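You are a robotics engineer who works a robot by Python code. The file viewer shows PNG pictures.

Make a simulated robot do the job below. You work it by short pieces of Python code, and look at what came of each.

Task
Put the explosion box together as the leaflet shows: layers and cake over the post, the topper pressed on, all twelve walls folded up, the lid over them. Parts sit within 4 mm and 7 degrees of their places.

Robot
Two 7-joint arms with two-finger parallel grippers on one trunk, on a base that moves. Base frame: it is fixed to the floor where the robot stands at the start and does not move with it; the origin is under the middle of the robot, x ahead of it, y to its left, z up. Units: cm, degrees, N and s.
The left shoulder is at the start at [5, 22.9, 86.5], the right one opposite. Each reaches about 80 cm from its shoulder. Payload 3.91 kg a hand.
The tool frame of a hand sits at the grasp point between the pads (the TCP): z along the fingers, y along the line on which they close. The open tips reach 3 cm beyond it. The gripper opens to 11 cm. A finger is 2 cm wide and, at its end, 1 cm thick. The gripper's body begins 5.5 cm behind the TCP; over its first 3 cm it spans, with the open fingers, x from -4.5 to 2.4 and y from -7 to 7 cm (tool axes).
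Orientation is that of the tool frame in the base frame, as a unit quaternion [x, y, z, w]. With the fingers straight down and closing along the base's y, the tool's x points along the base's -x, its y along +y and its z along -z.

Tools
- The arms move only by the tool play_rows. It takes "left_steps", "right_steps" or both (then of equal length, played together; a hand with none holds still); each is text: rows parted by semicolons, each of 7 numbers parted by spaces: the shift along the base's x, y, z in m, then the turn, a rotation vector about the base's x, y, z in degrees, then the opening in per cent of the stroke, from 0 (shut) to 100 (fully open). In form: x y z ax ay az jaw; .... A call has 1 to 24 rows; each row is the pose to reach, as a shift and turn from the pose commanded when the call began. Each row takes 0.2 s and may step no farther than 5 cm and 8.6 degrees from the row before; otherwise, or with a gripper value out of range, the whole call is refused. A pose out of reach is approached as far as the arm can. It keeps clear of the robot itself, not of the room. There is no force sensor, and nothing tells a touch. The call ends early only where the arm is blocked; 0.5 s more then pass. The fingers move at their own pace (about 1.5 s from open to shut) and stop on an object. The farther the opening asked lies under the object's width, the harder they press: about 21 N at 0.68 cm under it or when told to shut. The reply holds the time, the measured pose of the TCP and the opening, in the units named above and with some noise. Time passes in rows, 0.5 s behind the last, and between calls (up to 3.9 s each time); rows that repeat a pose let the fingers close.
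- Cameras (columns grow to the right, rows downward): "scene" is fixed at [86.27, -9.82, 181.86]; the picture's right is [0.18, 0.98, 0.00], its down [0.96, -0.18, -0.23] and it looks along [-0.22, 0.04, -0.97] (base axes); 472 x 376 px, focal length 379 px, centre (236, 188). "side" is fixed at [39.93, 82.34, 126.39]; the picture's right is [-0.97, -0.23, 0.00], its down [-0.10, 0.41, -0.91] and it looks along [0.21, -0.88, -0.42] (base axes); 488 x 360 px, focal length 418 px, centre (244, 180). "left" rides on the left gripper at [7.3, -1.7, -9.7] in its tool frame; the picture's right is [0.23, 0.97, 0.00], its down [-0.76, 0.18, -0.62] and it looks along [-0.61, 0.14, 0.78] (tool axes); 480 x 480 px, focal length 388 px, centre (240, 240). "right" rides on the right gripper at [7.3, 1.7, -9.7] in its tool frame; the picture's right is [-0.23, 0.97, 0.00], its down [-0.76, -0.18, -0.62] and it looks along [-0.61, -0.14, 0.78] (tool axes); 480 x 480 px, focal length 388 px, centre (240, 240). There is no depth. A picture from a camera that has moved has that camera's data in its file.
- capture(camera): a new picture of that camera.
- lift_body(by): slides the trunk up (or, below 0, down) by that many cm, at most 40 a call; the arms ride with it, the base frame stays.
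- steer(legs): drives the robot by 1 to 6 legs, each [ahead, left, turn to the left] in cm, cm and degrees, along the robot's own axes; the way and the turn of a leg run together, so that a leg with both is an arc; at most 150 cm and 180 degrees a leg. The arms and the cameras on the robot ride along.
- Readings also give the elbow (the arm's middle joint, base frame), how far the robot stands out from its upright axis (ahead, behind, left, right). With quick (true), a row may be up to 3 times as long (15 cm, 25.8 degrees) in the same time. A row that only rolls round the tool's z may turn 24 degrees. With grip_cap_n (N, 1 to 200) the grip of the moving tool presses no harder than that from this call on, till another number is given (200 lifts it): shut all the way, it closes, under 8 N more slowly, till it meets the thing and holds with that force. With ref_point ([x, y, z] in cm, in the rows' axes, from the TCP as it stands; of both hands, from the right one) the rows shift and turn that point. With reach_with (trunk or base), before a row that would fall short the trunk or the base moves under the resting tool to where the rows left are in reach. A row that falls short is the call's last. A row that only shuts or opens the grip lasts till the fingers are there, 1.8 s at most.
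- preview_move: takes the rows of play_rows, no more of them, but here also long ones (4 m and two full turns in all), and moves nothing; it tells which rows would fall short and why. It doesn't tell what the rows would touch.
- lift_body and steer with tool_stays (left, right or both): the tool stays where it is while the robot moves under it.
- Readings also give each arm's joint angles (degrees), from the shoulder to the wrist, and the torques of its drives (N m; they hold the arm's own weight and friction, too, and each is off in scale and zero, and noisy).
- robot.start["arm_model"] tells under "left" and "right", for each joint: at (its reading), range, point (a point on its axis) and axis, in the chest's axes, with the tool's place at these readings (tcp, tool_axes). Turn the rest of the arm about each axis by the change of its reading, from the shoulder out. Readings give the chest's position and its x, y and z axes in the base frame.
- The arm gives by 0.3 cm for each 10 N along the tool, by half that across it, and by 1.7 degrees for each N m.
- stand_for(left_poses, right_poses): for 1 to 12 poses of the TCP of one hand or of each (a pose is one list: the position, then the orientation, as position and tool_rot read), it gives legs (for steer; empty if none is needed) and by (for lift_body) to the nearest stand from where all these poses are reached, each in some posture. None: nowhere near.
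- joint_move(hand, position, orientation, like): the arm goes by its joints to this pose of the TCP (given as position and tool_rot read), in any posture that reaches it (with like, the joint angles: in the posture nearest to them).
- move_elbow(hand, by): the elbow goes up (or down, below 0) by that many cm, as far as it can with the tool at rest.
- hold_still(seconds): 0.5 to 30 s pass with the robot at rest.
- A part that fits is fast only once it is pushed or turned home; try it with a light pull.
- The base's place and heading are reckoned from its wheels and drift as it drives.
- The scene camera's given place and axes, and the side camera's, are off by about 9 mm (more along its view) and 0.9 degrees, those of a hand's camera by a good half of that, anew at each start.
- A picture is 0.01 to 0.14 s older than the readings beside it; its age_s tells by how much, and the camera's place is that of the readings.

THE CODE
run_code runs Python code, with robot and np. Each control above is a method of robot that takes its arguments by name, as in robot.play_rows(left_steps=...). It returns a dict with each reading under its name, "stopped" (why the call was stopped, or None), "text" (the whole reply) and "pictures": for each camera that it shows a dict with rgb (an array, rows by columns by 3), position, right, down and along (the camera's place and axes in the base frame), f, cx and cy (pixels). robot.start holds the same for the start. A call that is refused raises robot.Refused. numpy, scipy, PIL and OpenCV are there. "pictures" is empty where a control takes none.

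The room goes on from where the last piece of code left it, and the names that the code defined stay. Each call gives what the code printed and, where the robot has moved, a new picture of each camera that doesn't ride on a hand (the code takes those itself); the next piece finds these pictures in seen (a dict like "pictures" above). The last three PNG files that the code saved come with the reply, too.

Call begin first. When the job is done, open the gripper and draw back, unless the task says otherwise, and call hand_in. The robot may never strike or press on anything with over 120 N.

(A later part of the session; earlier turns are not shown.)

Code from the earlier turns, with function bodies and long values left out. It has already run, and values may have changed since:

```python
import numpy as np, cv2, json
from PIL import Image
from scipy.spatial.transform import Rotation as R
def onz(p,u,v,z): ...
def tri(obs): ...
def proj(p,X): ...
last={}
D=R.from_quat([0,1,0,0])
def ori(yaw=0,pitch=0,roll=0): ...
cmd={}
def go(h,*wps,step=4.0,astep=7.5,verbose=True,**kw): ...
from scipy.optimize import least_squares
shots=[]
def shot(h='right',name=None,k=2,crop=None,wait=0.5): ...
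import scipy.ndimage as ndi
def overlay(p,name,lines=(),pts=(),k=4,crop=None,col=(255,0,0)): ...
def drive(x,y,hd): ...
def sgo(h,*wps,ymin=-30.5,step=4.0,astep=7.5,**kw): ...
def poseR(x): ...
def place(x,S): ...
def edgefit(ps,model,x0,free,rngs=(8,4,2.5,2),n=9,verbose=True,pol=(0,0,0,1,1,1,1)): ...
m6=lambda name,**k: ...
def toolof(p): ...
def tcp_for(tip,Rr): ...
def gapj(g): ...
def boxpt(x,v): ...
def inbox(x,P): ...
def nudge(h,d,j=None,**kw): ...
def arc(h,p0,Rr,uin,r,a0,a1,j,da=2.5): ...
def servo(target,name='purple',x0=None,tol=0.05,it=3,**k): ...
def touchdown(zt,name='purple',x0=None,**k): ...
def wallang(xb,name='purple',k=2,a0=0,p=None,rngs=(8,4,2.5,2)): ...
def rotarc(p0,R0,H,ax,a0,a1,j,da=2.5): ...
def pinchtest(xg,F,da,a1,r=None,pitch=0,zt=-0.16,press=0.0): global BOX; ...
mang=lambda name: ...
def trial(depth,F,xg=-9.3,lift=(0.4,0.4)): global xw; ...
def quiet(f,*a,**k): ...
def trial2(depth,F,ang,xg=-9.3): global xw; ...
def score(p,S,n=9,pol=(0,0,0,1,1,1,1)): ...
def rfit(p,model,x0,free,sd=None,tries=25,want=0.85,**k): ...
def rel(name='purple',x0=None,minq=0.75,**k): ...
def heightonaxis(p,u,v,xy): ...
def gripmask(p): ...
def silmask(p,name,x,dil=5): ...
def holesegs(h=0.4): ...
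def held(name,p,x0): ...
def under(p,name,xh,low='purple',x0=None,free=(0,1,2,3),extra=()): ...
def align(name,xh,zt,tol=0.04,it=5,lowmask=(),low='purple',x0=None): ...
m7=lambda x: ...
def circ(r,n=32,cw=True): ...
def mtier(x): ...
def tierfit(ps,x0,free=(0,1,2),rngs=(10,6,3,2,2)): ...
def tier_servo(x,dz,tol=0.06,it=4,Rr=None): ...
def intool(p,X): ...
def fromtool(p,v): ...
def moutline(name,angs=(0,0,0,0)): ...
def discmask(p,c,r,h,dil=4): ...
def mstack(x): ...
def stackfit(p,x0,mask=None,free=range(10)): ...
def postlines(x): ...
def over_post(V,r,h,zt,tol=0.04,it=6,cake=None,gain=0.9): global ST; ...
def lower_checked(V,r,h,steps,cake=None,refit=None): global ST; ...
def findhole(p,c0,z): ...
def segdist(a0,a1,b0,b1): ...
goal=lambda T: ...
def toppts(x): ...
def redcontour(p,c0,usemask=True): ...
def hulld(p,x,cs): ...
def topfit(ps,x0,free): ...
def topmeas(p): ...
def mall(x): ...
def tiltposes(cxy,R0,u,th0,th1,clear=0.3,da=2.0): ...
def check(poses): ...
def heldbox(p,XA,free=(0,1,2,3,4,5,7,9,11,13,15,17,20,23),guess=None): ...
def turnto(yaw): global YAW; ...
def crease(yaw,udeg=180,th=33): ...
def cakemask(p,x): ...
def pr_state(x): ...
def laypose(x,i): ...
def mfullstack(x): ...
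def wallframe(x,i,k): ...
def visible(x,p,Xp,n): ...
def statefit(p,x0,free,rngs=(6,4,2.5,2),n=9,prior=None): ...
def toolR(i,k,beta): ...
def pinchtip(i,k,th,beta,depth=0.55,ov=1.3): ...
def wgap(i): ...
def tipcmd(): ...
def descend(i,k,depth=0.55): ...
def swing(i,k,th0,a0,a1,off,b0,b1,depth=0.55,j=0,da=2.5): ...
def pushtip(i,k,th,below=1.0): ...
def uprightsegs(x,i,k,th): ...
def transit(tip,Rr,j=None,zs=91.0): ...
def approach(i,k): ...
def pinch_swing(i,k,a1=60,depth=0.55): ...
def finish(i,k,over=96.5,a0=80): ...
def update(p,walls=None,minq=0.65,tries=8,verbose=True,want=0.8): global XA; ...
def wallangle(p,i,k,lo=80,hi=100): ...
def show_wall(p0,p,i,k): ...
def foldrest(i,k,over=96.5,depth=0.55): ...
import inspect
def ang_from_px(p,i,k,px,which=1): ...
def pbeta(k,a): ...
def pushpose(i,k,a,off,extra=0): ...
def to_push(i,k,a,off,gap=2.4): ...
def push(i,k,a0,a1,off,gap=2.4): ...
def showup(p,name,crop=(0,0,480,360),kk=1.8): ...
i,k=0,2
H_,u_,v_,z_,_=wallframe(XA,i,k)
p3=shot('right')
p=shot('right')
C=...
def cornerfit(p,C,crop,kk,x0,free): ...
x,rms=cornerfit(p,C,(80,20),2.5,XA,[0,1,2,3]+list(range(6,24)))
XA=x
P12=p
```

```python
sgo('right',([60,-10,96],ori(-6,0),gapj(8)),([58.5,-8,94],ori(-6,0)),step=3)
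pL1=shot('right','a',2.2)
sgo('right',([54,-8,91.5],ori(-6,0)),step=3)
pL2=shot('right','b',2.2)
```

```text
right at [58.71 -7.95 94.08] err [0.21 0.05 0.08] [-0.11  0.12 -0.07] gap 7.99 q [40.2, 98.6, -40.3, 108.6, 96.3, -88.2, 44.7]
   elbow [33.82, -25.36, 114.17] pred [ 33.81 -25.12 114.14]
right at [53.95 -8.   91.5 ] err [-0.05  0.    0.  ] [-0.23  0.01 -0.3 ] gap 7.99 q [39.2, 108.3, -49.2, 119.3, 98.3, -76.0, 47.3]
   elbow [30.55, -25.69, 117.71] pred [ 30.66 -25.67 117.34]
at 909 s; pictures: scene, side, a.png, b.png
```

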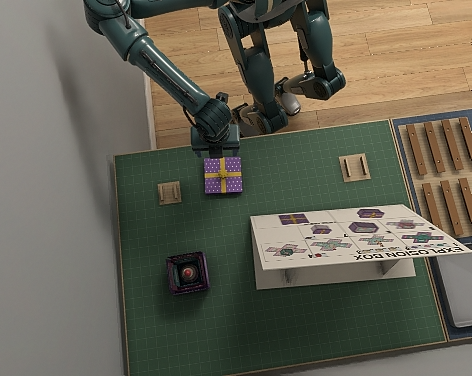

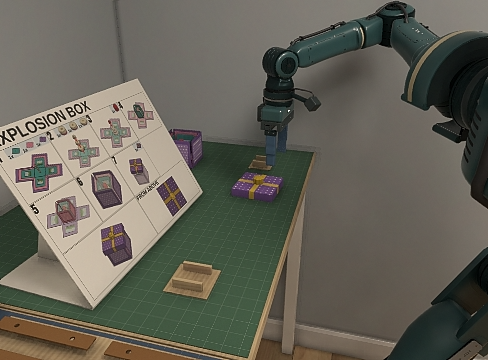

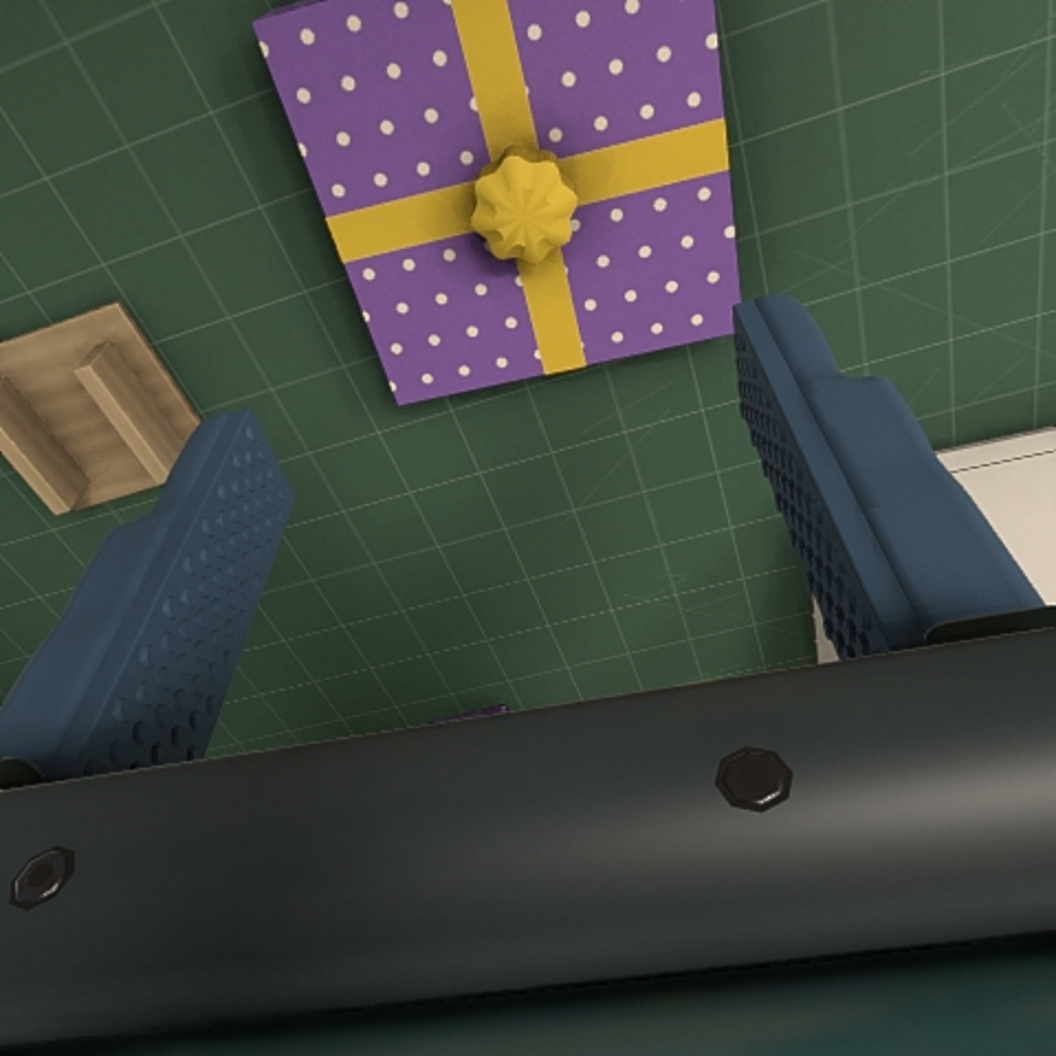

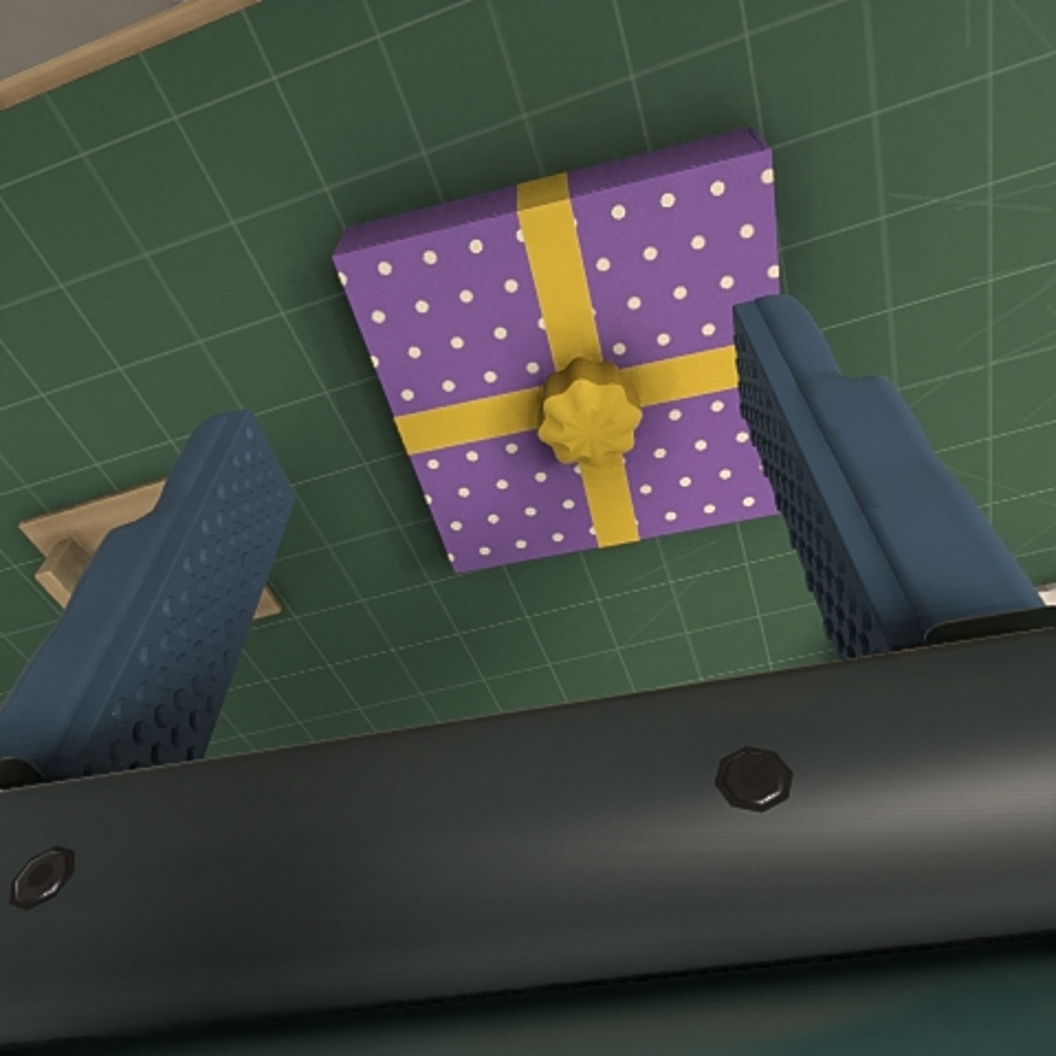

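```python
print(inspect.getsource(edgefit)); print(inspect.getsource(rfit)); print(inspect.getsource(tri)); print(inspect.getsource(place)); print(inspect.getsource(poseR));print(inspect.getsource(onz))
k_=2.2
print(tri([pL1,pL2],[np.array([253,22])/k_,np.array([333,256])/k_]) if True else '')
```

```text
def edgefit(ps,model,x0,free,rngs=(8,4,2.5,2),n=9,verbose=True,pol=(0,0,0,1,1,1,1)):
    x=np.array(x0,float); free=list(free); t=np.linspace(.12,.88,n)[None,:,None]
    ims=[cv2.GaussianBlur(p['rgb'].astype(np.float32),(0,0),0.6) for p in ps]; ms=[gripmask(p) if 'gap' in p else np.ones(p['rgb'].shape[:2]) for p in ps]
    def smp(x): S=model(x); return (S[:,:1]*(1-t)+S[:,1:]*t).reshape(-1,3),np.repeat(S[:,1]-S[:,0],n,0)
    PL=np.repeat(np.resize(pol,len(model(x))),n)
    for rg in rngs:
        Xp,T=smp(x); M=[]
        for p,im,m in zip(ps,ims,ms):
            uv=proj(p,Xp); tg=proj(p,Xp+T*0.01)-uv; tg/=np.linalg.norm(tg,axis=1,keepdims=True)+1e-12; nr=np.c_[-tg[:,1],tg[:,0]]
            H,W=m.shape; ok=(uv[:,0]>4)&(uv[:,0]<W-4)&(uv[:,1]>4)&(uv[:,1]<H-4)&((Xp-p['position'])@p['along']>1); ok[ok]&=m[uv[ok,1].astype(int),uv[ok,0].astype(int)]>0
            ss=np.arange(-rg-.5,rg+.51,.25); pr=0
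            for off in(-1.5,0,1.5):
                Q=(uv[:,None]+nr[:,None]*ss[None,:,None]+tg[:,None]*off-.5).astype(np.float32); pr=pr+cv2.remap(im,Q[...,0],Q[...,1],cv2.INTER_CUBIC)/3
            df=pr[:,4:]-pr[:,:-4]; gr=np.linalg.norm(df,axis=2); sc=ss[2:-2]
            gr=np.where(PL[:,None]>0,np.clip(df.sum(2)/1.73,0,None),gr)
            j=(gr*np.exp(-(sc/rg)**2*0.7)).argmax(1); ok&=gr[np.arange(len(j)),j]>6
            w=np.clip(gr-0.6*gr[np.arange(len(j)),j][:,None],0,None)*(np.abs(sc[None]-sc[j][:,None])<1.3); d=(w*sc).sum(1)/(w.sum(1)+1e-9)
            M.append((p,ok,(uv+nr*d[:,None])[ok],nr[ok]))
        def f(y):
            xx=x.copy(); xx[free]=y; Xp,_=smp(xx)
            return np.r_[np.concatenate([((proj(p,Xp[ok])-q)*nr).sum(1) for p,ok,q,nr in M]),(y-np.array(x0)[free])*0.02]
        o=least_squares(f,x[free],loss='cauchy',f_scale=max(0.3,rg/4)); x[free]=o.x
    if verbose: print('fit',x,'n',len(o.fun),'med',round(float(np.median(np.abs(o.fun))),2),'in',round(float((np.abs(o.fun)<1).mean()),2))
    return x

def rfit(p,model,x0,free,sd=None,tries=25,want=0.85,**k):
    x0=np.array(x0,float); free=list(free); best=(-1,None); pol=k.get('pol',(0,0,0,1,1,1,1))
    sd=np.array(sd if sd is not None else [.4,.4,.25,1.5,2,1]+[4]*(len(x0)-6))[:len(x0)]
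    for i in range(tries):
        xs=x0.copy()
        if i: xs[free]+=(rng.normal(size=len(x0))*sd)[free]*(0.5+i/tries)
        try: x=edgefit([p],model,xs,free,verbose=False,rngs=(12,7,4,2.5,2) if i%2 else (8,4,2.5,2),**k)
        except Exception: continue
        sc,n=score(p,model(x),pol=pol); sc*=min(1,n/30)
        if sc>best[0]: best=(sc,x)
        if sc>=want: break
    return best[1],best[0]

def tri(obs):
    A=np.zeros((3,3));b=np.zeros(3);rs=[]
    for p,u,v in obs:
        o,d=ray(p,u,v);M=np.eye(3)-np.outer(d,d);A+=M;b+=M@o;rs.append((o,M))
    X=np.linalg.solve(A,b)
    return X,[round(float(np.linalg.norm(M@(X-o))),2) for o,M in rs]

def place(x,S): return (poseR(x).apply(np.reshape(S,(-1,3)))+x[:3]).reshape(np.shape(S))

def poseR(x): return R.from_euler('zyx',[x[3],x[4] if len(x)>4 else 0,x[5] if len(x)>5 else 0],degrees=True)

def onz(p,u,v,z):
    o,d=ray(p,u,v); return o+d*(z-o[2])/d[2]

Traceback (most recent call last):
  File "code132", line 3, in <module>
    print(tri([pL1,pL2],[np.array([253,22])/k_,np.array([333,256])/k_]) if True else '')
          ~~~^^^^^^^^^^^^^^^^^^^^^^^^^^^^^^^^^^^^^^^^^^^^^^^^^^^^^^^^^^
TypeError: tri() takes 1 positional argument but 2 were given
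at 909 s; pictures: none, as the robot has not moved
```

```python
k_=2.2
for a,b in [((253,22),(333,256)),((398,405),(456,573)),((525,210),(590,427)),((585,367),(638,541)),((326,217),(393,419))]:
    print(tri([(pL1,a[0]/k_,a[1]/k_),(pL2,b[0]/k_,b[1]/k_)]))
print([onz(pL2,u/k_,v/k_,82.0) for u,v in[(333,256),(772,149),(456,573)]],[onz(pL2,u/k_,v/k_,80.08) for u,v in[(346,230),(750,127)]])
def mlid(x,skirt=True):
    a,h,r=x[6:9]
    S=[[[-a,-a,0],[-a,a,0]],[[-a,a,0],[a,a,0]],[[a,a,0],[a,-a,0]],[[a,-a,0],[-a,-a,0]]]
    for s in(1,-1):
        S+=[[[-a,s*r,0],[-1.8,s*r,0]],[[3,s*r,0],[a,s*r,0]],[[s*r,-a,0],[s*r,-1.8,0]],[[s*r,1.8,0],[s*r,a,0]]]
    if skirt: S+=[[[-a,-a,-h],[-a,a,-h]]]
    return place(x[:6],np.array(S,float))
x0=np.array([57.2,-7.9,82.0,-6,0,0,4.95,1.9,0.6])
c=[onz(pL2,u/k_,v/k_,82.0) for u,v in[(772,149),(456,573)]]; x0[:2]=np.mean(c,0)[:2]
XL=edgefit([pL2],mlid,x0,[0,1,3,6,7,8],pol=(0,),n=13)
XL1=edgefit([pL1],mlid,XL,[0,1,2,3],pol=(0,),n=13)
XLb=edgefit([pL1,pL2],mlid,XL,[0,1,2,3,6,7,8],pol=(0,),n=13)
overlay(pL2,'a',mlid(XL),k=4,crop=(140,40,380,280))
```

```text
(array([ 52.52, -11.59,  82.38]), [0.02, 0.02])
(array([ 62.3 , -12.56,  82.38]), [0.01, 0.01])
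(array([57.78, -7.15, 84.  ]), [0.04, 0.04])
(array([62.92, -7.15, 82.33]), [0.02, 0.02])
(array([ 56.77, -12.  ,  82.58]), [0.04, 0.04])
[array([ 52.62, -11.73,  82.  ]), array([53.61, -1.76, 82.  ]), array([ 62.6 , -12.72,  82.  ])] [array([ 52.67, -11.78,  80.08]), array([53.59, -1.83, 80.08])]
fit [58.12 -7.26 82.   -5.61  0.    0.    5.03  1.96  0.61] n 153 med 0.06 in 1.0
fit [58.03 -7.22 81.96 -5.57  0.    0.    5.03  1.96  0.61] n 138 med 0.04 in 1.0
fit [57.9  -7.19 82.39 -5.57  0.    0.    4.93  1.91  0.6 ] n 288 med 0.18 in 1.0
at 909 s; pictures: a.png
```

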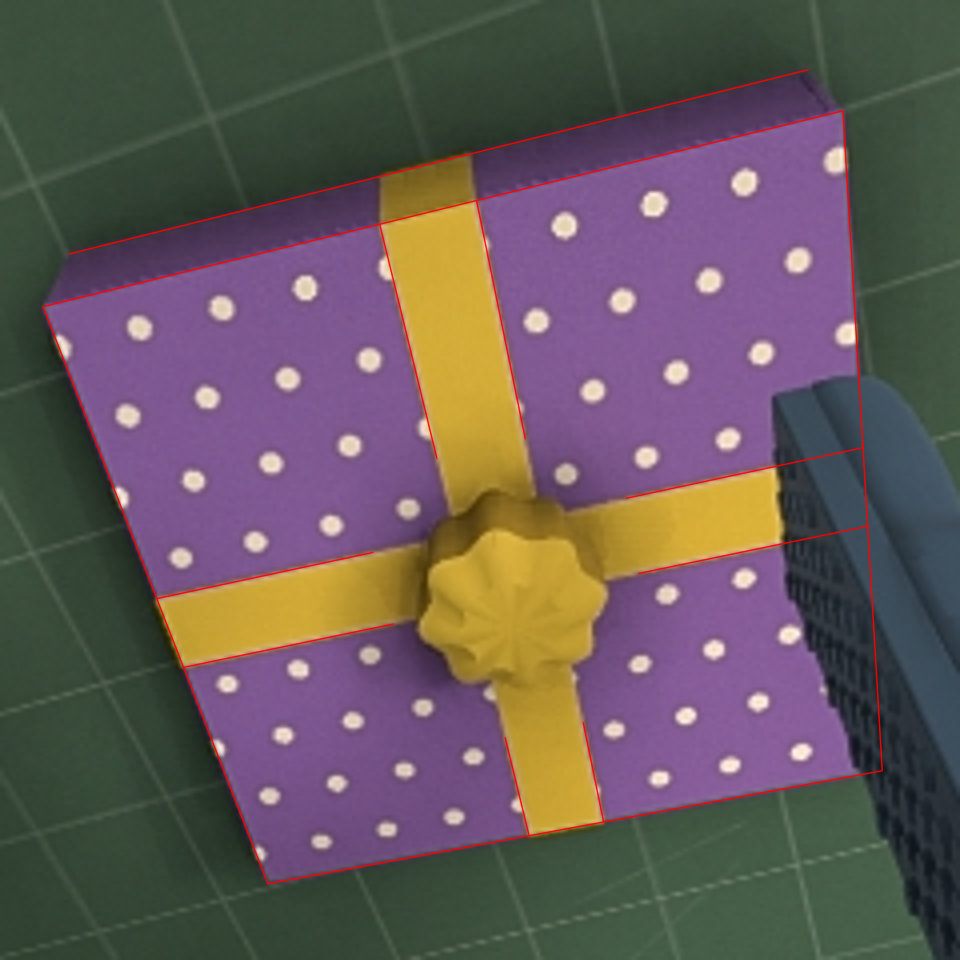

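```python
Rr=ori(-5.6,0)
sgo('right',(tcp_for([58.07,-7.24,88],Rr),Rr,gapj(4.4)),(tcp_for([58.07,-7.24,85],Rr),Rr),step=1.5)
def lidfit(p,x0,free=(0,1,2,3),verbose=True):
    x=edgefit([p],mlid,x0,list(free),pol=(0,),n=13,rngs=(10,6,4,2.5,2),verbose=verbose); return x
p=shot('right'); XL=lidfit(p,XL); t,Rt=toolof(p); print('tip',t,'rel',poseR(XL).inv().apply(t-XL[:3]), (Rt*D.inv()).as_euler('zyx',degrees=True))
overlay(p,'a',mlid(XL),k=2.2,crop=(0,0,480,360))
```

```text
right at [58.25 -7.27 87.98] err [ 0.18 -0.03 -0.02] [-0.1   0.23 -0.02] gap 4.39 q [35.5, 97.2, -46.3, 110.0, 92.0, -78.4, 46.4]
   elbow [34.5, -24.66, 113.23] pred [ 34.54 -24.88 113.24]
fit [58.12 -7.18 82.   -5.67  0.    0.    5.03  1.96  0.61] n 133 med 0.09 in 0.99
tip [58.29 -7.16 85.14] rel [0.16 0.04 3.13] [-5.76  0.18 -0.05]
at 910 s; pictures: scene, side, a.png
```

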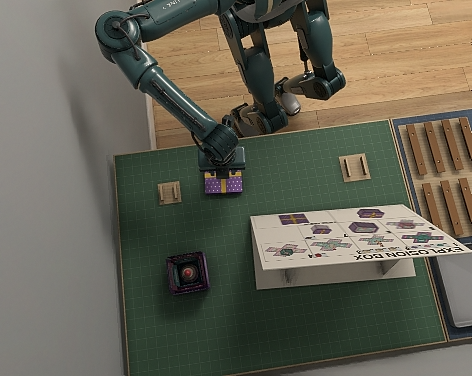

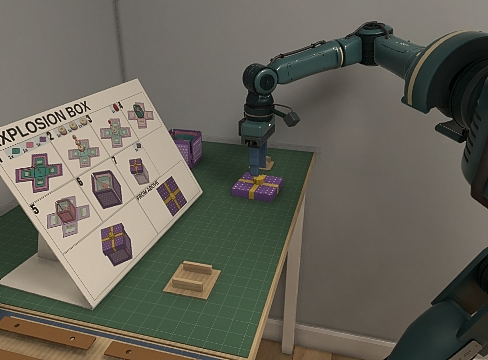

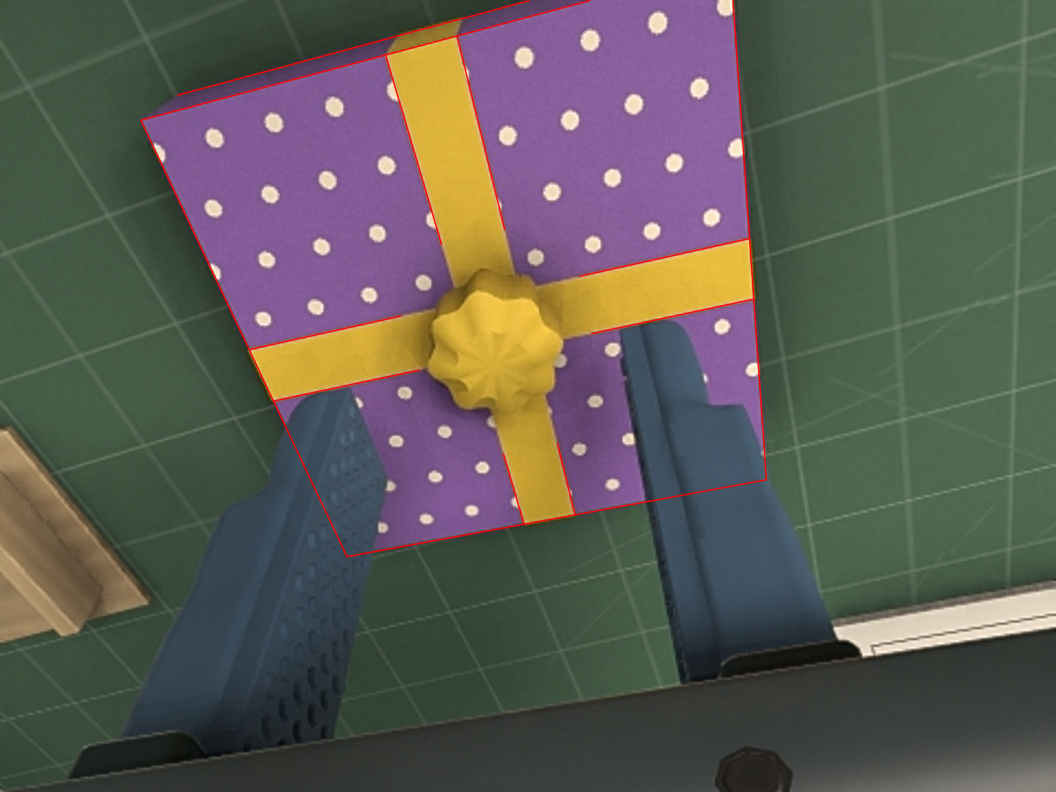

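```python
go('right',(cmd['right'][0]+[-0.14,-0.02,-2.85],None),step=0.6,verbose=False)
p=shot('right'); XL=lidfit(p,XL); t,Rt=toolof(p); rel=poseR(XL).inv().apply(t-XL[:3]); print('rel',rel)
assert abs(rel[0])<0.3 and abs(rel[1])<0.3 and 0<rel[2]<0.55
nudge('right',[0,0,0],j=0,grip_cap_n=15); p1=shot('right'); print('gap',last['right_finger_gap']); XL=lidfit(p1,XL)
assert 1.8<last['right_finger_gap']<3
go('right',(cmd['right'][0]+[0,0,4],None),step=0.8,verbose=False); p2=shot('right'); print('gap',last['right_finger_gap'])
x=XL.copy(); x[:3]+=toolof(p2)[0]-toolof(p1)[0]; XL2=lidfit(p2,x,range(6))
t,Rt=toolof(p2); print('rel',poseR(XL2).inv().apply(t-XL2[:3]),(Rt*D.inv()).as_euler('zyx',degrees=True))
a=overlay(p1,None,mlid(XL),k=1.7,crop=(0,0,480,360)); b=overlay(p2,None,mlid(XL2),k=1.7,crop=(0,0,480,360)); Image.fromarray(np.hstack([a,b])).save('a.png')
```

```text
fit [58.05 -7.19 81.92 -5.53  0.    0.    5.03  1.96  0.61] n 110 med 0.13 in 0.98
rel [0.02 0.08 0.33]
gap 2.29
fit [58.06 -7.12 81.93 -5.54  0.    0.    5.03  1.96  0.61] n 116 med 0.12 in 0.99
gap 2.29
fit [58.15 -7.3  85.93 -5.55 -0.04  0.16  5.03  1.96  0.61] n 115 med 0.14 in 0.99
rel [ 0.03 -0.02  0.32] [-5.68  0.13 -0.13]
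at 916 s; pictures: scene, side, a.png
```

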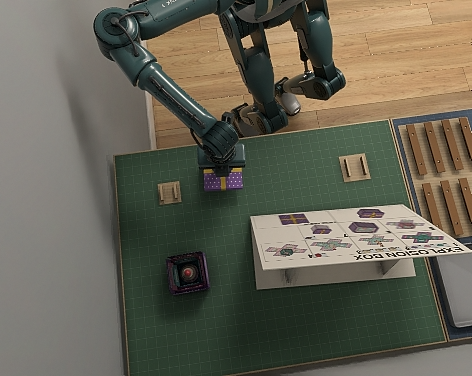

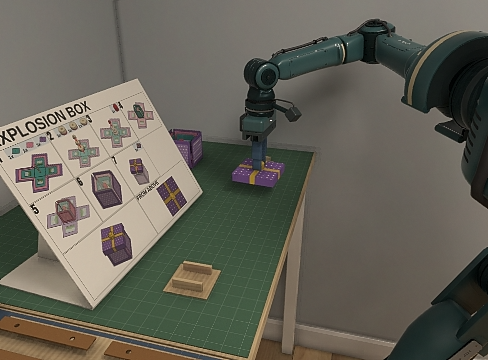

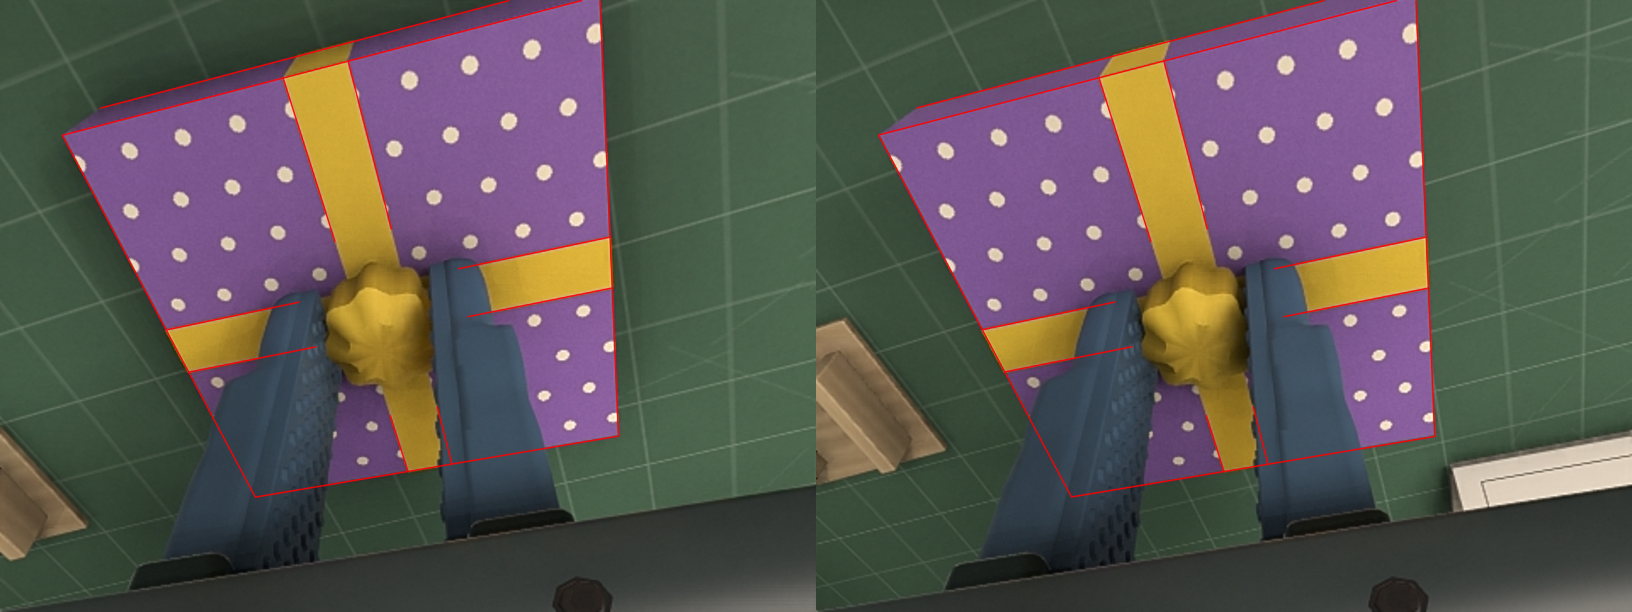

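```python
def greenmask(p):
    im=cv2.GaussianBlur(p['rgb'].astype(np.float32),(0,0),1.0)
    m=((im[...,1]>im[...,0]*1.1)&(im[...,1]>im[...,2]*1.13)&(im[...,1]>35)&(im[...,0]>0.45*im[...,1])).astype(np.uint8)
    m=cv2.morphologyEx(m,cv2.MORPH_CLOSE,np.ones((3,3),np.uint8))
    return cv2.erode(m*gripmask(p).astype(np.uint8),np.ones((9,9),np.uint8))
def gridpts(s,N=9):
    P=[];T=[]
    for a in range(-N,N+1):
        for b in range(-N,N):
            for f in(.25,.5,.75):
                P+=[[a*s,(b+f)*s,0],[(b+f)*s,a*s,0]]; T+=[[0,1,0],[1,0,0]]
    return np.array(P,float),np.array(T,float)
def gridfit(p,g0,free=range(6),rngs=(7,4,2.5,2),verbose=True):
    g=np.array(g0,float); free=list(free); im=cv2.GaussianBlur(p['rgb'].astype(np.float32).mean(2),(0,0),0.8); m=greenmask(p)
    P1,T1=gridpts(1.0)
    for rg in rngs:
        Xp=place(g[:6],P1*g[6]); T=poseR(g).apply(T1); uv=proj(p,Xp); tg=proj(p,Xp+T*0.01)-uv; tg/=np.linalg.norm(tg,axis=1,keepdims=True)+1e-12; nr=np.c_[-tg[:,1],tg[:,0]]
        dep=(Xp-p['position'])@p['along']; ok=(uv>9).all(1)&(uv<471).all(1)&(dep>5)&(dep<36); ok[ok]&=m[uv[ok,1].astype(int),uv[ok,0].astype(int)]>0
        idx=np.where(ok)[0]; ss=np.arange(-rg-3,rg+3.01,.25); pr=0
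        for off in np.arange(-3,3.1,1):
            Q=(uv[idx,None]+nr[idx,None]*ss[None,:,None]+tg[idx,None]*off-.5).astype(np.float32); pr=pr+cv2.remap(im,Q[...,0],Q[...,1],cv2.INTER_CUBIC)/7
        rd=np.minimum(pr[:,12:-12]-pr[:,:-24],pr[:,12:-12]-pr[:,24:])*0.5+0.25*(2*pr[:,12:-12]-pr[:,:-24]-pr[:,24:]); sc=ss[12:-12]
        j=rd.argmax(1); gm=rd[np.arange(len(j)),j]; good=gm>2.0
        w=np.clip(rd-0.5*gm[:,None],0,None)*(np.abs(sc[None]-sc[j][:,None])<1.6); d=(w*sc).sum(1)/(w.sum(1)+1e-9)
        q=(uv[idx]+nr[idx]*d[:,None])[good]; ii=idx[good]
        def f(y):
            gg=g.copy(); gg[free]=y; return np.r_[((proj(p,place(gg[:6],P1[ii]*gg[6]))-q)*nr[ii]).sum(1),(y-np.array(g0)[free])*0.05]
        o=least_squares(f,g[free],loss='cauchy',f_scale=max(0.3,rg/4)); g[free]=o.x
    qual=(np.abs(o.fun[:len(ii)])<0.6).sum()/max(len(idx),1)
    if verbose: print('grid',np.round(g,3),'n',len(idx),'q %.2f med %.2f'%(qual,np.median(np.abs(o.fun))))
    return g,qual
def gridlines(g,N=9): return place(g[:6],np.array([[[a,b,0],[a,b+1,0]] for a in range(-N,N+1) for b in range(-N,N)]+[[[b,a,0],[b+1,a,0]] for a in range(-N,N+1) for b in range(-N,N)],float)*g[6])
# intersections picked in the last overview (crop (80,0), k 2.8)
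for u,v in[(226,105),(365,70),(508,40),(650,10),(790,140),(788,250),(660,172),(120,137),(545,760),(697,735)]: print(onz(P12,80+u/2.8,v/2.8,80.08))
Image.fromarray(np.hstack([P12['rgb'],np.repeat(greenmask(P12)[...,None]*255,3,2)])).resize((1920,960)).save('a.png')
```

```text
[ 77.81 -22.81  80.08]
[ 77.76 -19.98  80.08]
[ 77.8  -17.19  80.08]
[ 77.85 -14.5   80.08]
[ 80.65 -11.94  80.08]
[ 82.83 -12.    80.08]
[ 80.73 -14.54  80.08]
[ 77.94 -25.07  80.08]
[ 96.47 -19.18  80.08]
[ 96.37 -14.69  80.08]
at 916 s; pictures: a.png
```

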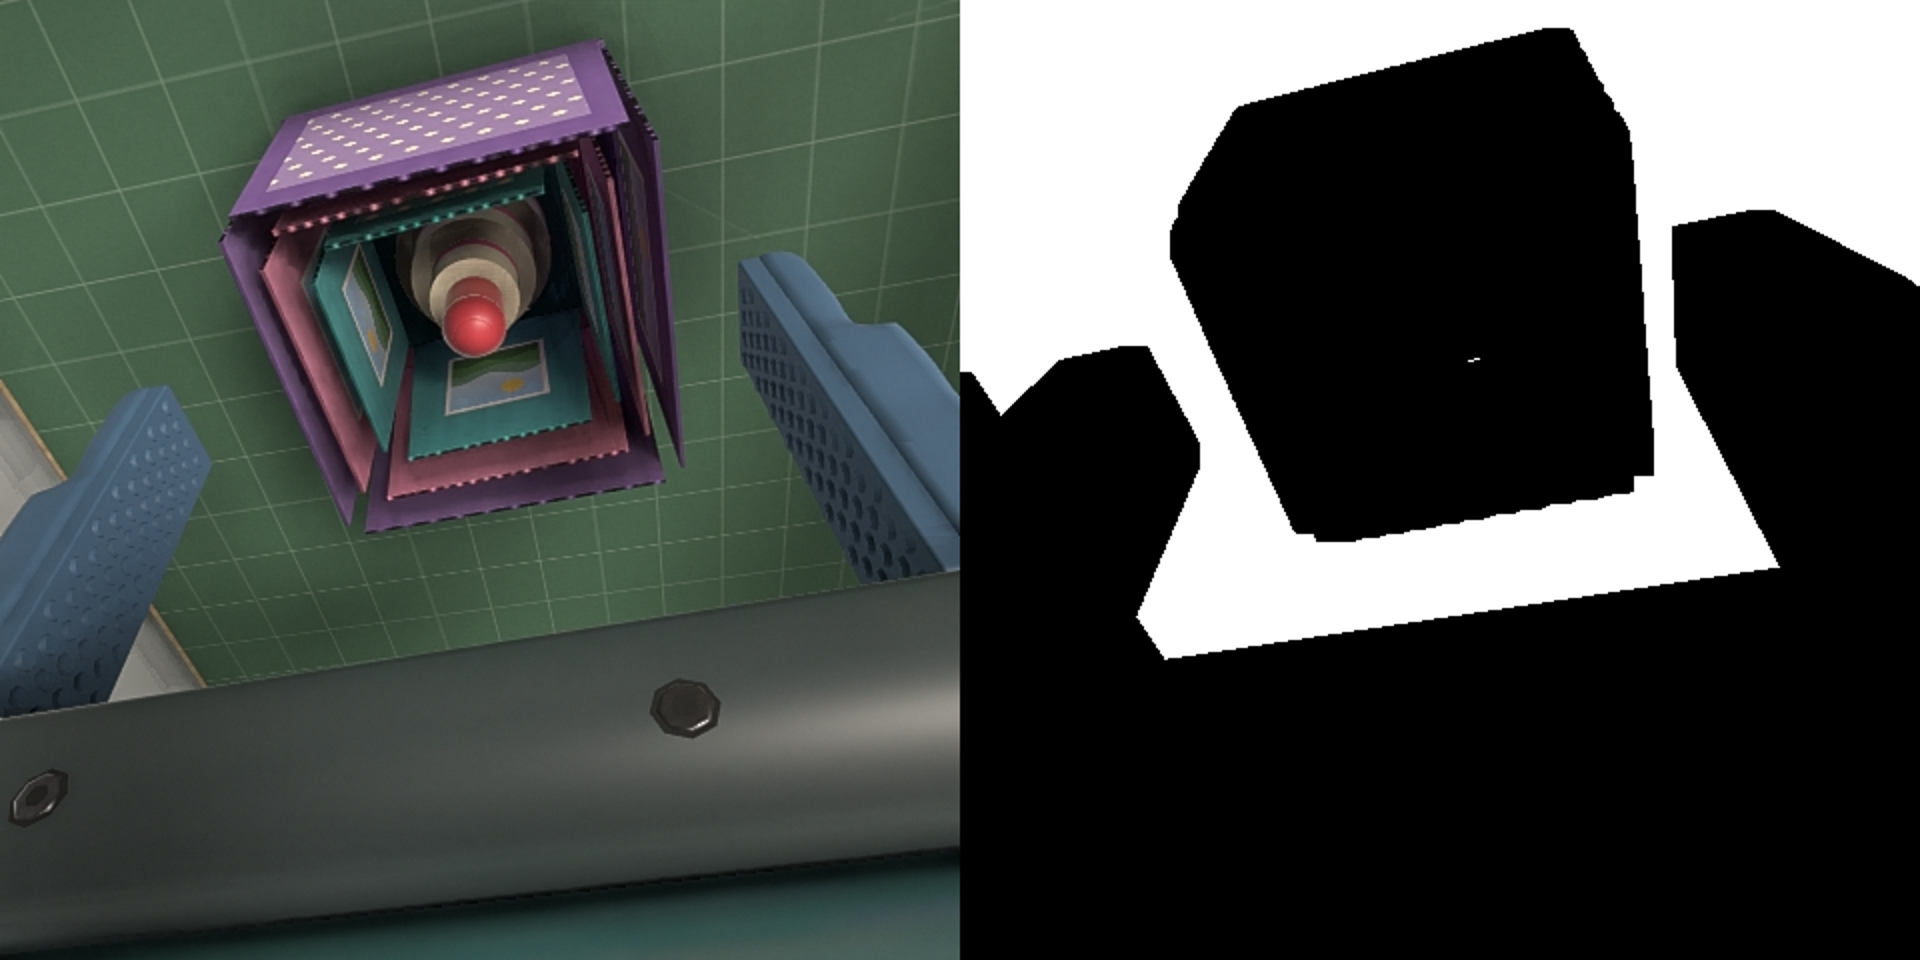

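```python
def rect(p,z=80.08,x0=70,x1=102,y0=-38,y1=-4,r=30):
    X,Y=np.meshgrid(np.arange(x0,x1,1/r),np.arange(y0,y1,1/r),indexing='ij'); uv=proj(p,np.c_[X.ravel(),Y.ravel(),np.full(X.size,z)]).reshape(*X.shape,2).astype(np.float32)-.5
    return cv2.remap(p['rgb'],uv[...,0],uv[...,1],cv2.INTER_CUBIC),cv2.remap(greenmask(p),uv[...,0],uv[...,1],cv2.INTER_NEAREST)
im,m=rect(P12); Image.fromarray(im).save('a.png')
g=im.astype(float).mean(2); hp=(ndi.gaussian_filter(g,1)-ndi.gaussian_filter(g,5))*m
from scipy.signal import find_peaks
for ax,o in((1,70),(0,-38)):
    pr=hp.sum(ax)/(m.sum(ax)+30); pk,_=find_peaks(pr,height=0.6,distance=30); print(np.round(o+pk/30,2),np.round(np.diff(pk)/30,2))
```

```text
[74.57 77.1  78.33 79.6  80.6  82.13 84.67 86.2  87.2  89.73 92.27 94.9  97.4  99.93] [2.53 1.23 1.27 1.   1.53 2.53 1.53 1.   2.53 2.53 2.63 2.5  2.53]
[-36.6  -34.87 -33.47 -32.33 -29.8  -27.2  -24.8  -23.5  -22.27 -21.07 -19.73 -18.53 -17.17 -16.1  -14.67 -12.07  -9.43  -8.13  -6.93  -5.67  -4.67] [1.73 1.4  1.13 2.53 2.6  2.4  1.3  1.23 1.2  1.33 1.2  1.37 1.07 1.43 2.6  2.63 1.3  1.2  1.27 1.  ]
at 916 s; pictures: a.png
```

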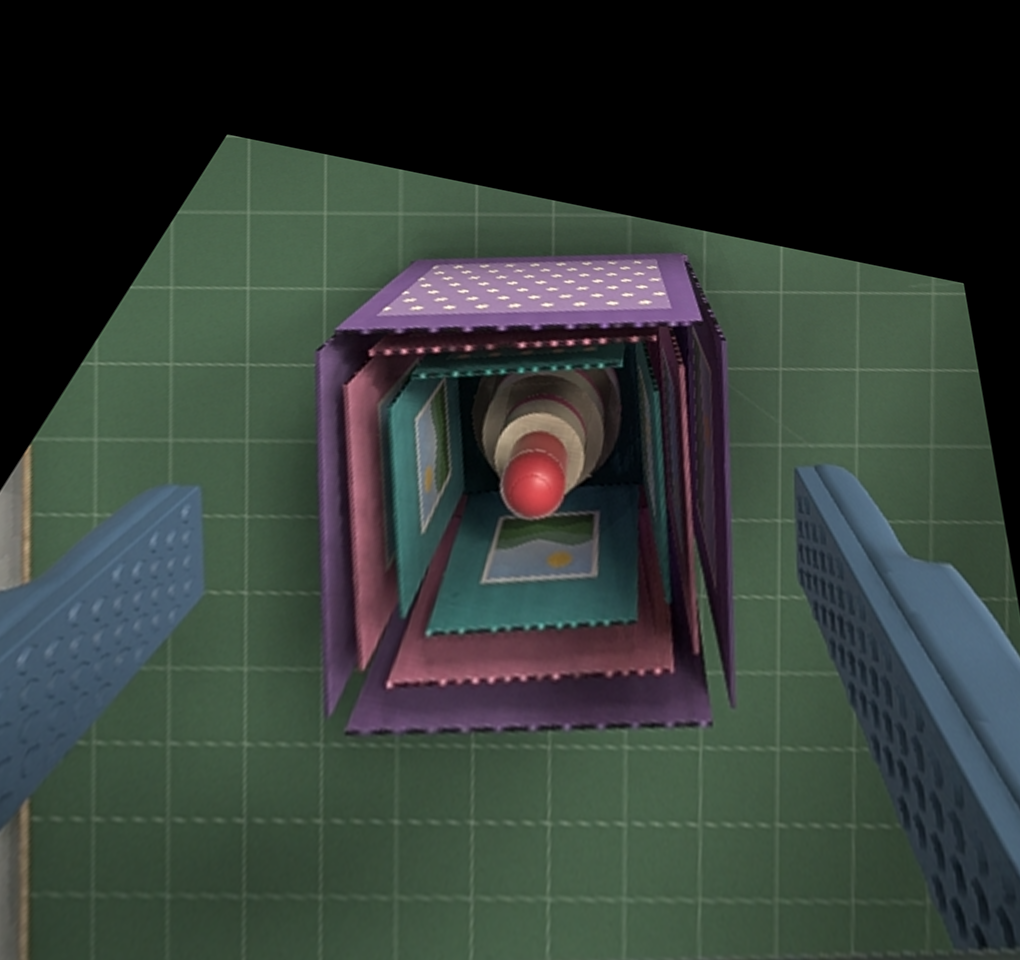

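```python
g0=np.array([82.2,-19.65,80.08,-0.4,0,0,2.535]); out=[]
for q in shots[-45:]:
    if q['base'][0]>20:
        try:
            g,ql=gridfit(q,g0,[0,1,3,4,5,6],verbose=False)
            if ql>0.5: out.append(np.r_[g,ql,q['position'][2]])
        except Exception as e: pass
out=np.array(out); print(len(out)); print(np.round(out.mean(0),3),np.round(out.std(0),3))
print(np.round(out[-8:],3))
```

```text
39
[ 82.06 -19.64  80.08  -0.41   0.08   0.05   2.54   0.96  97.97] [0.08 0.07 0.   0.05 0.08 0.09 0.01 0.05 3.14]
[[ 82.02 -19.6   80.08  -0.38   0.18   0.02   2.52   0.91  95.06]
 [ 82.13 -19.56  80.08  -0.34   0.19  -0.05   2.53   0.89  95.03]
 [ 82.12 -19.53  80.08  -0.38   0.13   0.04   2.53   0.97  97.01]
 [ 82.21 -19.7   80.08  -0.34  -0.18  -0.17   2.56   1.    98.22]
 [ 82.05 -19.49  80.08  -0.4    0.17   0.01   2.54   1.    99.62]
 [ 82.16 -19.58  80.08  -0.38   0.06  -0.     2.55   1.    99.83]
 [ 82.02 -19.72  80.08  -0.44   0.08   0.02   2.54   1.    99.78]
 [ 82.22 -19.61  80.08  -0.43   0.11   0.06   2.54   1.   103.71]]
at 916 s; pictures: none, as the robot has not moved
```

```python
S_=2.538
G12,_=gridfit(P12,np.r_[82.2,-19.65,80.08,-0.4,0,0,S_])
def gcam(p,g):
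    # camera re-expressed in the grid frame (grid origin at G0, level, yaw 0)
    q=dict(p); Rg=poseR(g).inv(); q['position']=Rg.apply(p['position']-g[:3])+G0
    for k__ in('right','down','along'): q[k__]=Rg.apply(p[k__])
    return q
G0=np.array([82.1,-19.6,80.08])
q12=gcam(P12,G12); x0=XA.copy(); x0[2]=80.2
XG,rms=cornerfit(q12,C,(80,20),2.5,x0,[0,1,3]+list(range(6,24))); print(rms,XG[:4],XG[6:10],XG[10:14],XG[14:18],XG[18:])
XG2,rms=cornerfit(q12,C,(80,20),2.5,x0,[0,1,2,3]+list(range(6,24))); print(rms,XG2[:4],XG2[6:10])
for x in(XG,XG2):
    E=np.array([uprightsegs(x,0,k_,x[6+k_])[1].mean(0) for k_ in range(4)]); print(E, 'centre',(E[0]+E[2])/2,(E[1]+E[3])/2,'widths',np.linalg.norm(E[0]-E[2]),np.linalg.norm(E[1]-E[3]))
# near wall foot corners
for u,v in[(287,117),(607,38)]: print(onz(q12,u/2,v/2,80.15))
L=[uprightsegs(XG,0,k_,XG[6+k_]) for k_ in range(4)]
overlay(q12,'a',np.concatenate(L),k=4,crop=(90,0,370,280))
```

```text
grid [ 82.22 -19.61  80.08  -0.43   0.11   0.06   2.54] n 304 q 1.00 med 0.07
0.7263824196631311 [ 82.94 -19.57  80.2    1.85] [91.24 90.27 90.98 91.37] [91.54 90.15 89.07 89.99] [91.18 88.44 88.81 90.42] [ 0.06 -0.07  1.69  0.   -0.07  2.  ]
0.4021978561510392 [ 83.05 -19.59  79.95   1.84] [90.59 89.81 90.64 90.83]
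[[ 87.42 -19.43  88.05]
 [ 82.79 -14.96  88.05]
 [ 78.43 -19.72  88.05]
 [ 83.08 -24.03  88.05]] centre [ 82.92 -19.57  88.05] [ 82.94 -19.5   88.05] widths 8.996339142315625 9.074700385372504
[[ 87.61 -19.45  87.81]
 [ 82.9  -14.92  87.81]
 [ 78.49 -19.74  87.81]
 [ 83.19 -24.13  87.81]] centre [ 83.05 -19.59  87.81] [ 83.04 -19.52  87.81] widths 9.131457560008508 9.211918057521977
[ 78.54 -24.1   80.15]
[ 78.3  -15.04  80.15]
at 916 s; pictures: a.png
```

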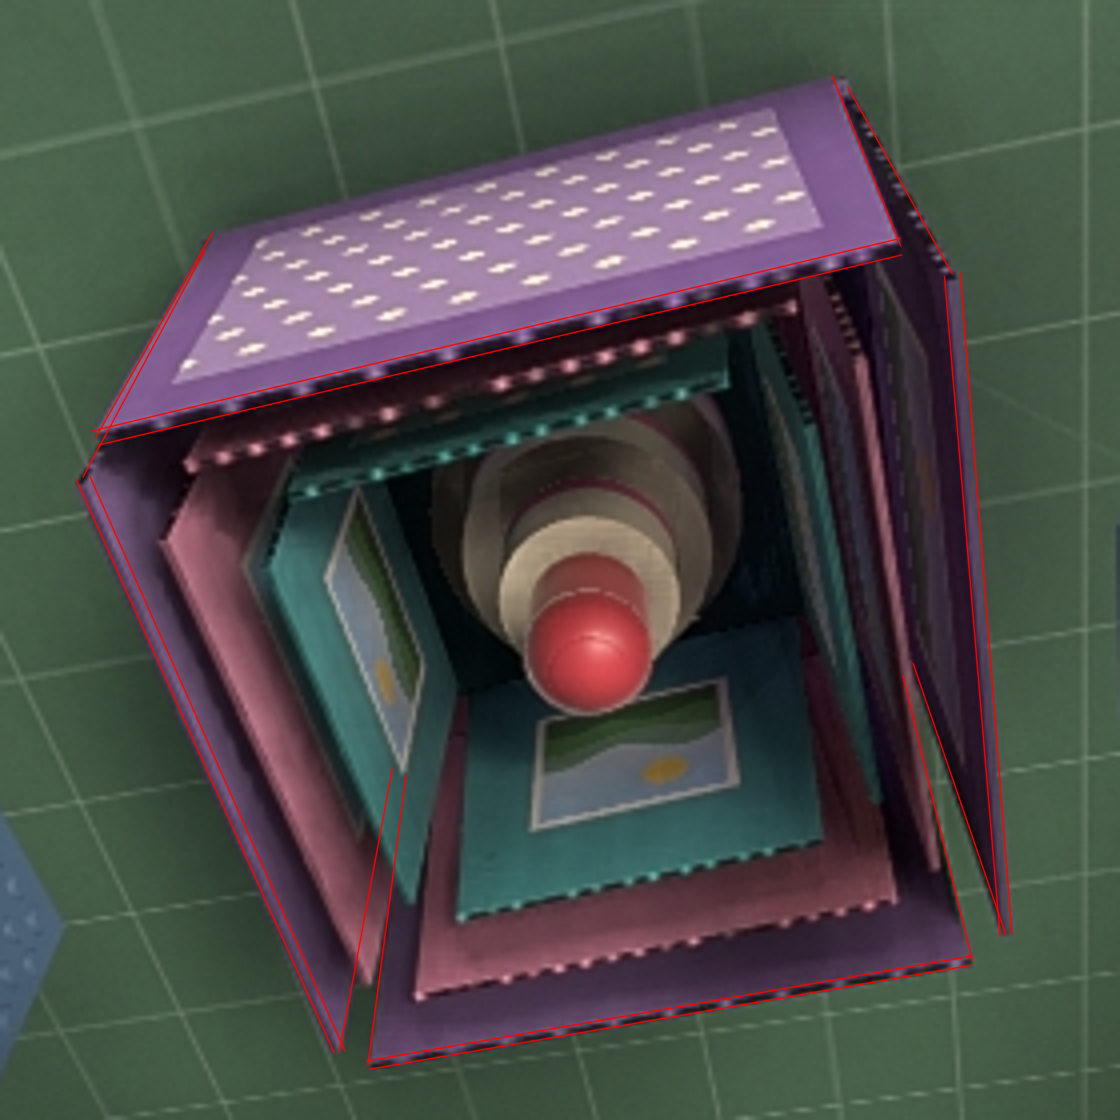

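```python
RIM=np.array([82.97,-19.53,88.0]); RYAW=1.85
sgo('right',([58.2,-8,95],None),([64,-18.5,98],ori(1.4,0)),step=2.5)
drive(24,21.5,25.4)
p=shot('right'); print('gap',last['right_finger_gap'])
t,Rt=toolof(p); x=XL2.copy(); x[:3]=t-[0,0,0.32]; x[3]=(Rt*D.inv()).as_euler('zyx',degrees=True)[0]+0.1; XL3=lidfit(p,x,range(6))
G,ql=gridfit(p,G12,rngs=(12,7,4,2.5,2))
overlay(p,'a',list(mlid(XL3))+[l for l in gridlines(G,6) if (l[0]-p['position'])@p['along']>5],k=2.2,crop=(0,0,480,360))
```

```text
right at [ 64.29 -18.59  98.05] err [ 0.29 -0.09  0.05] [-0.23  0.11  0.09] gap 2.29 q [39.7, 95.1, -32.2, 83.0, 92.7, -98.2, 14.3]
   elbow [35.31, -25.04, 112.56] pred [ 34.85 -24.76 113.06]
base [24.66, 21.76, 25.9] dt 1.7 R [81.59, -18.58, 97.88] elbow [52.41, -24.89, 112.96] L [42.23, 61.25, 116.04] [38.9, 29.5, 55.7, 67.0]
gap 2.29
fit [ 81.89 -18.61  94.64   1.69   0.06   0.04   5.03   1.96   0.61] n 115 med 0.16 in 0.98
grid [ 82.26 -19.6   80.03  -0.24   0.07   0.04   2.54] n 226 q 1.00 med 0.09
at 921 s; pictures: scene, side, a.png
```

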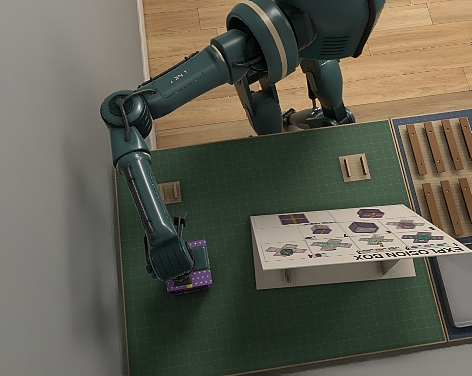

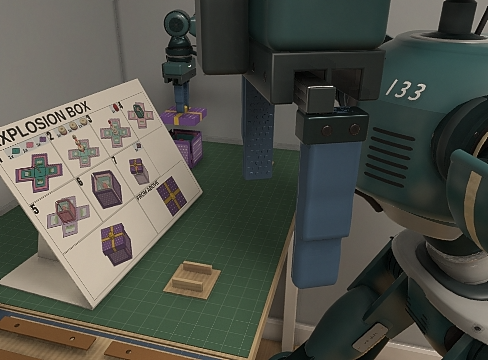

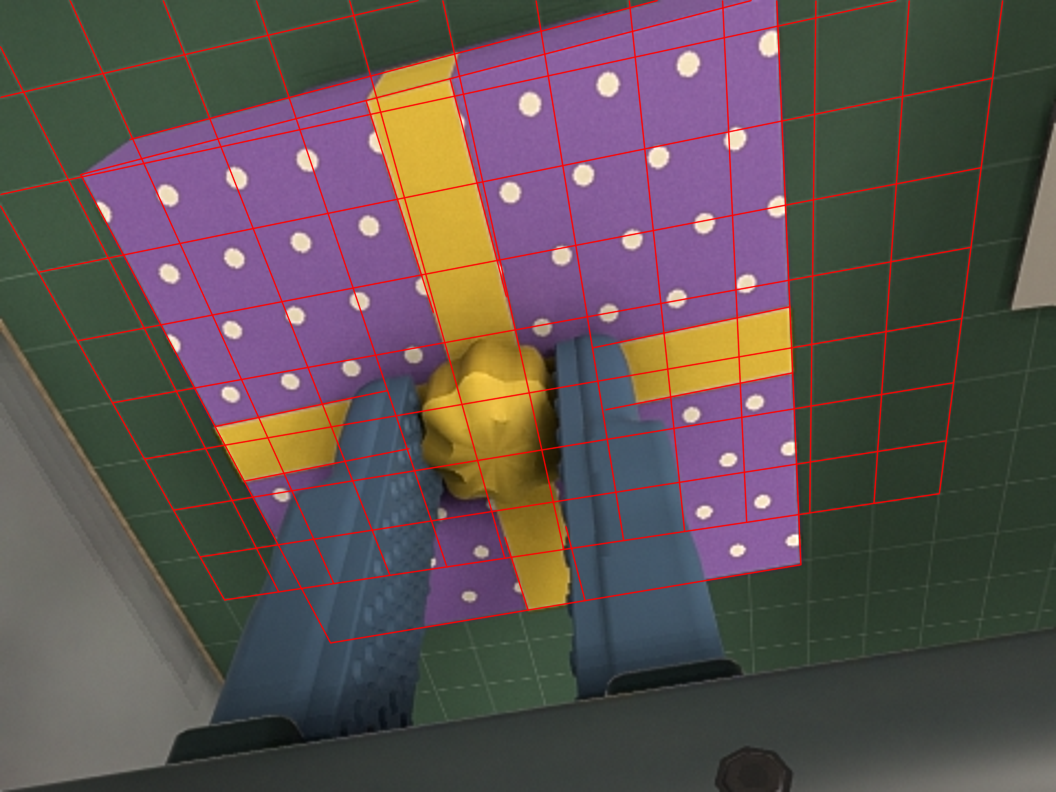

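```python
LREL=[XL3[:3]-toolof(p)[0]]
def measure(name=None):
    global G,XLg
    p=shot('right'); G,ql=gridfit(p,G,rngs=(10,6,4,2.5,2),verbose=False); assert ql>0.7,ql
    q=gcam(p,G); t,Rt=toolof(q); x=XL3.copy(); x[:3]=t+LREL[0]; x[3]=(Rt*D.inv()).as_euler('zyx',degrees=True)[0]+0.1; x[4:6]=0
    XLg=lidfit(q,x,range(6),verbose=False); LREL[0]=XLg[:3]-t
    b=place(XLg[:6],[0,0,-1.96])
    print('lid bottom-rim',np.round(b-RIM,2),'yaw %.2f tilt %.2f %.2f'%(XLg[3]-RYAW,XLg[4],XLg[5]),'| in hand',np.round(LREL[0],2),'gap',last['right_finger_gap'],'gridq %.2f'%ql,'cmd z %.2f tip z %.2f'%(tipcmd()[2],t[2]))
    if name:
        foot=place(XG[:6],np.array([[[-4.55,4.5,-0.05],[-4.55,-4.5,-0.05]]]))
        a=overlay(q,None,[],k=1.8,crop=(0,0,480,330)); b_=overlay(q,None,list(mlid(XLg))+list(foot),k=1.8,crop=(0,0,480,330)); Image.fromarray(np.hstack([a,b_])).save(name+'.png')
    return b-RIM,q
def correct(d,dz,rot=True,step=1.0):
    Rc=R.from_euler('z',RYAW,degrees=True)*poseR(XLg).inv() if rot else R.identity()
    b=place(XLg[:6],[0,0,-1.96]); bb=tipcmd()+LREL[0]+[0,0,-1.96]; tcp=bb+Rc.apply(cmd['right'][0]-bb)+np.r_[-d[:2],dz-d[2]]
    go('right',(tcp,Rc*cmd['right'][1]),step=step,verbose=False)
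d,q=measure(); correct(d,2.0); d,q=measure(); correct(d,0.8,step=0.5); d,q=measure('a')
```

```text
lid bottom-rim [-1.26  0.93  4.72] yaw 0.09 tilt -0.02 -0.01 | in hand [-0.04  0.01 -0.32] gap 2.29 gridq 1.00 cmd z 94.88 tip z 95.00
lid bottom-rim [-0.15  0.03  1.99] yaw 0.11 tilt -0.20 -0.02 | in hand [-0.03  0.01 -0.32] gap 2.29 gridq 1.00 cmd z 92.16 tip z 92.27
lid bottom-rim [-0.01  0.01  0.74] yaw 0.12 tilt -0.18 -0.01 | in hand [-0.03  0.01 -0.32] gap 2.29 gridq 1.00 cmd z 90.97 tip z 91.03
at 925 s; pictures: scene, side, a.png
```

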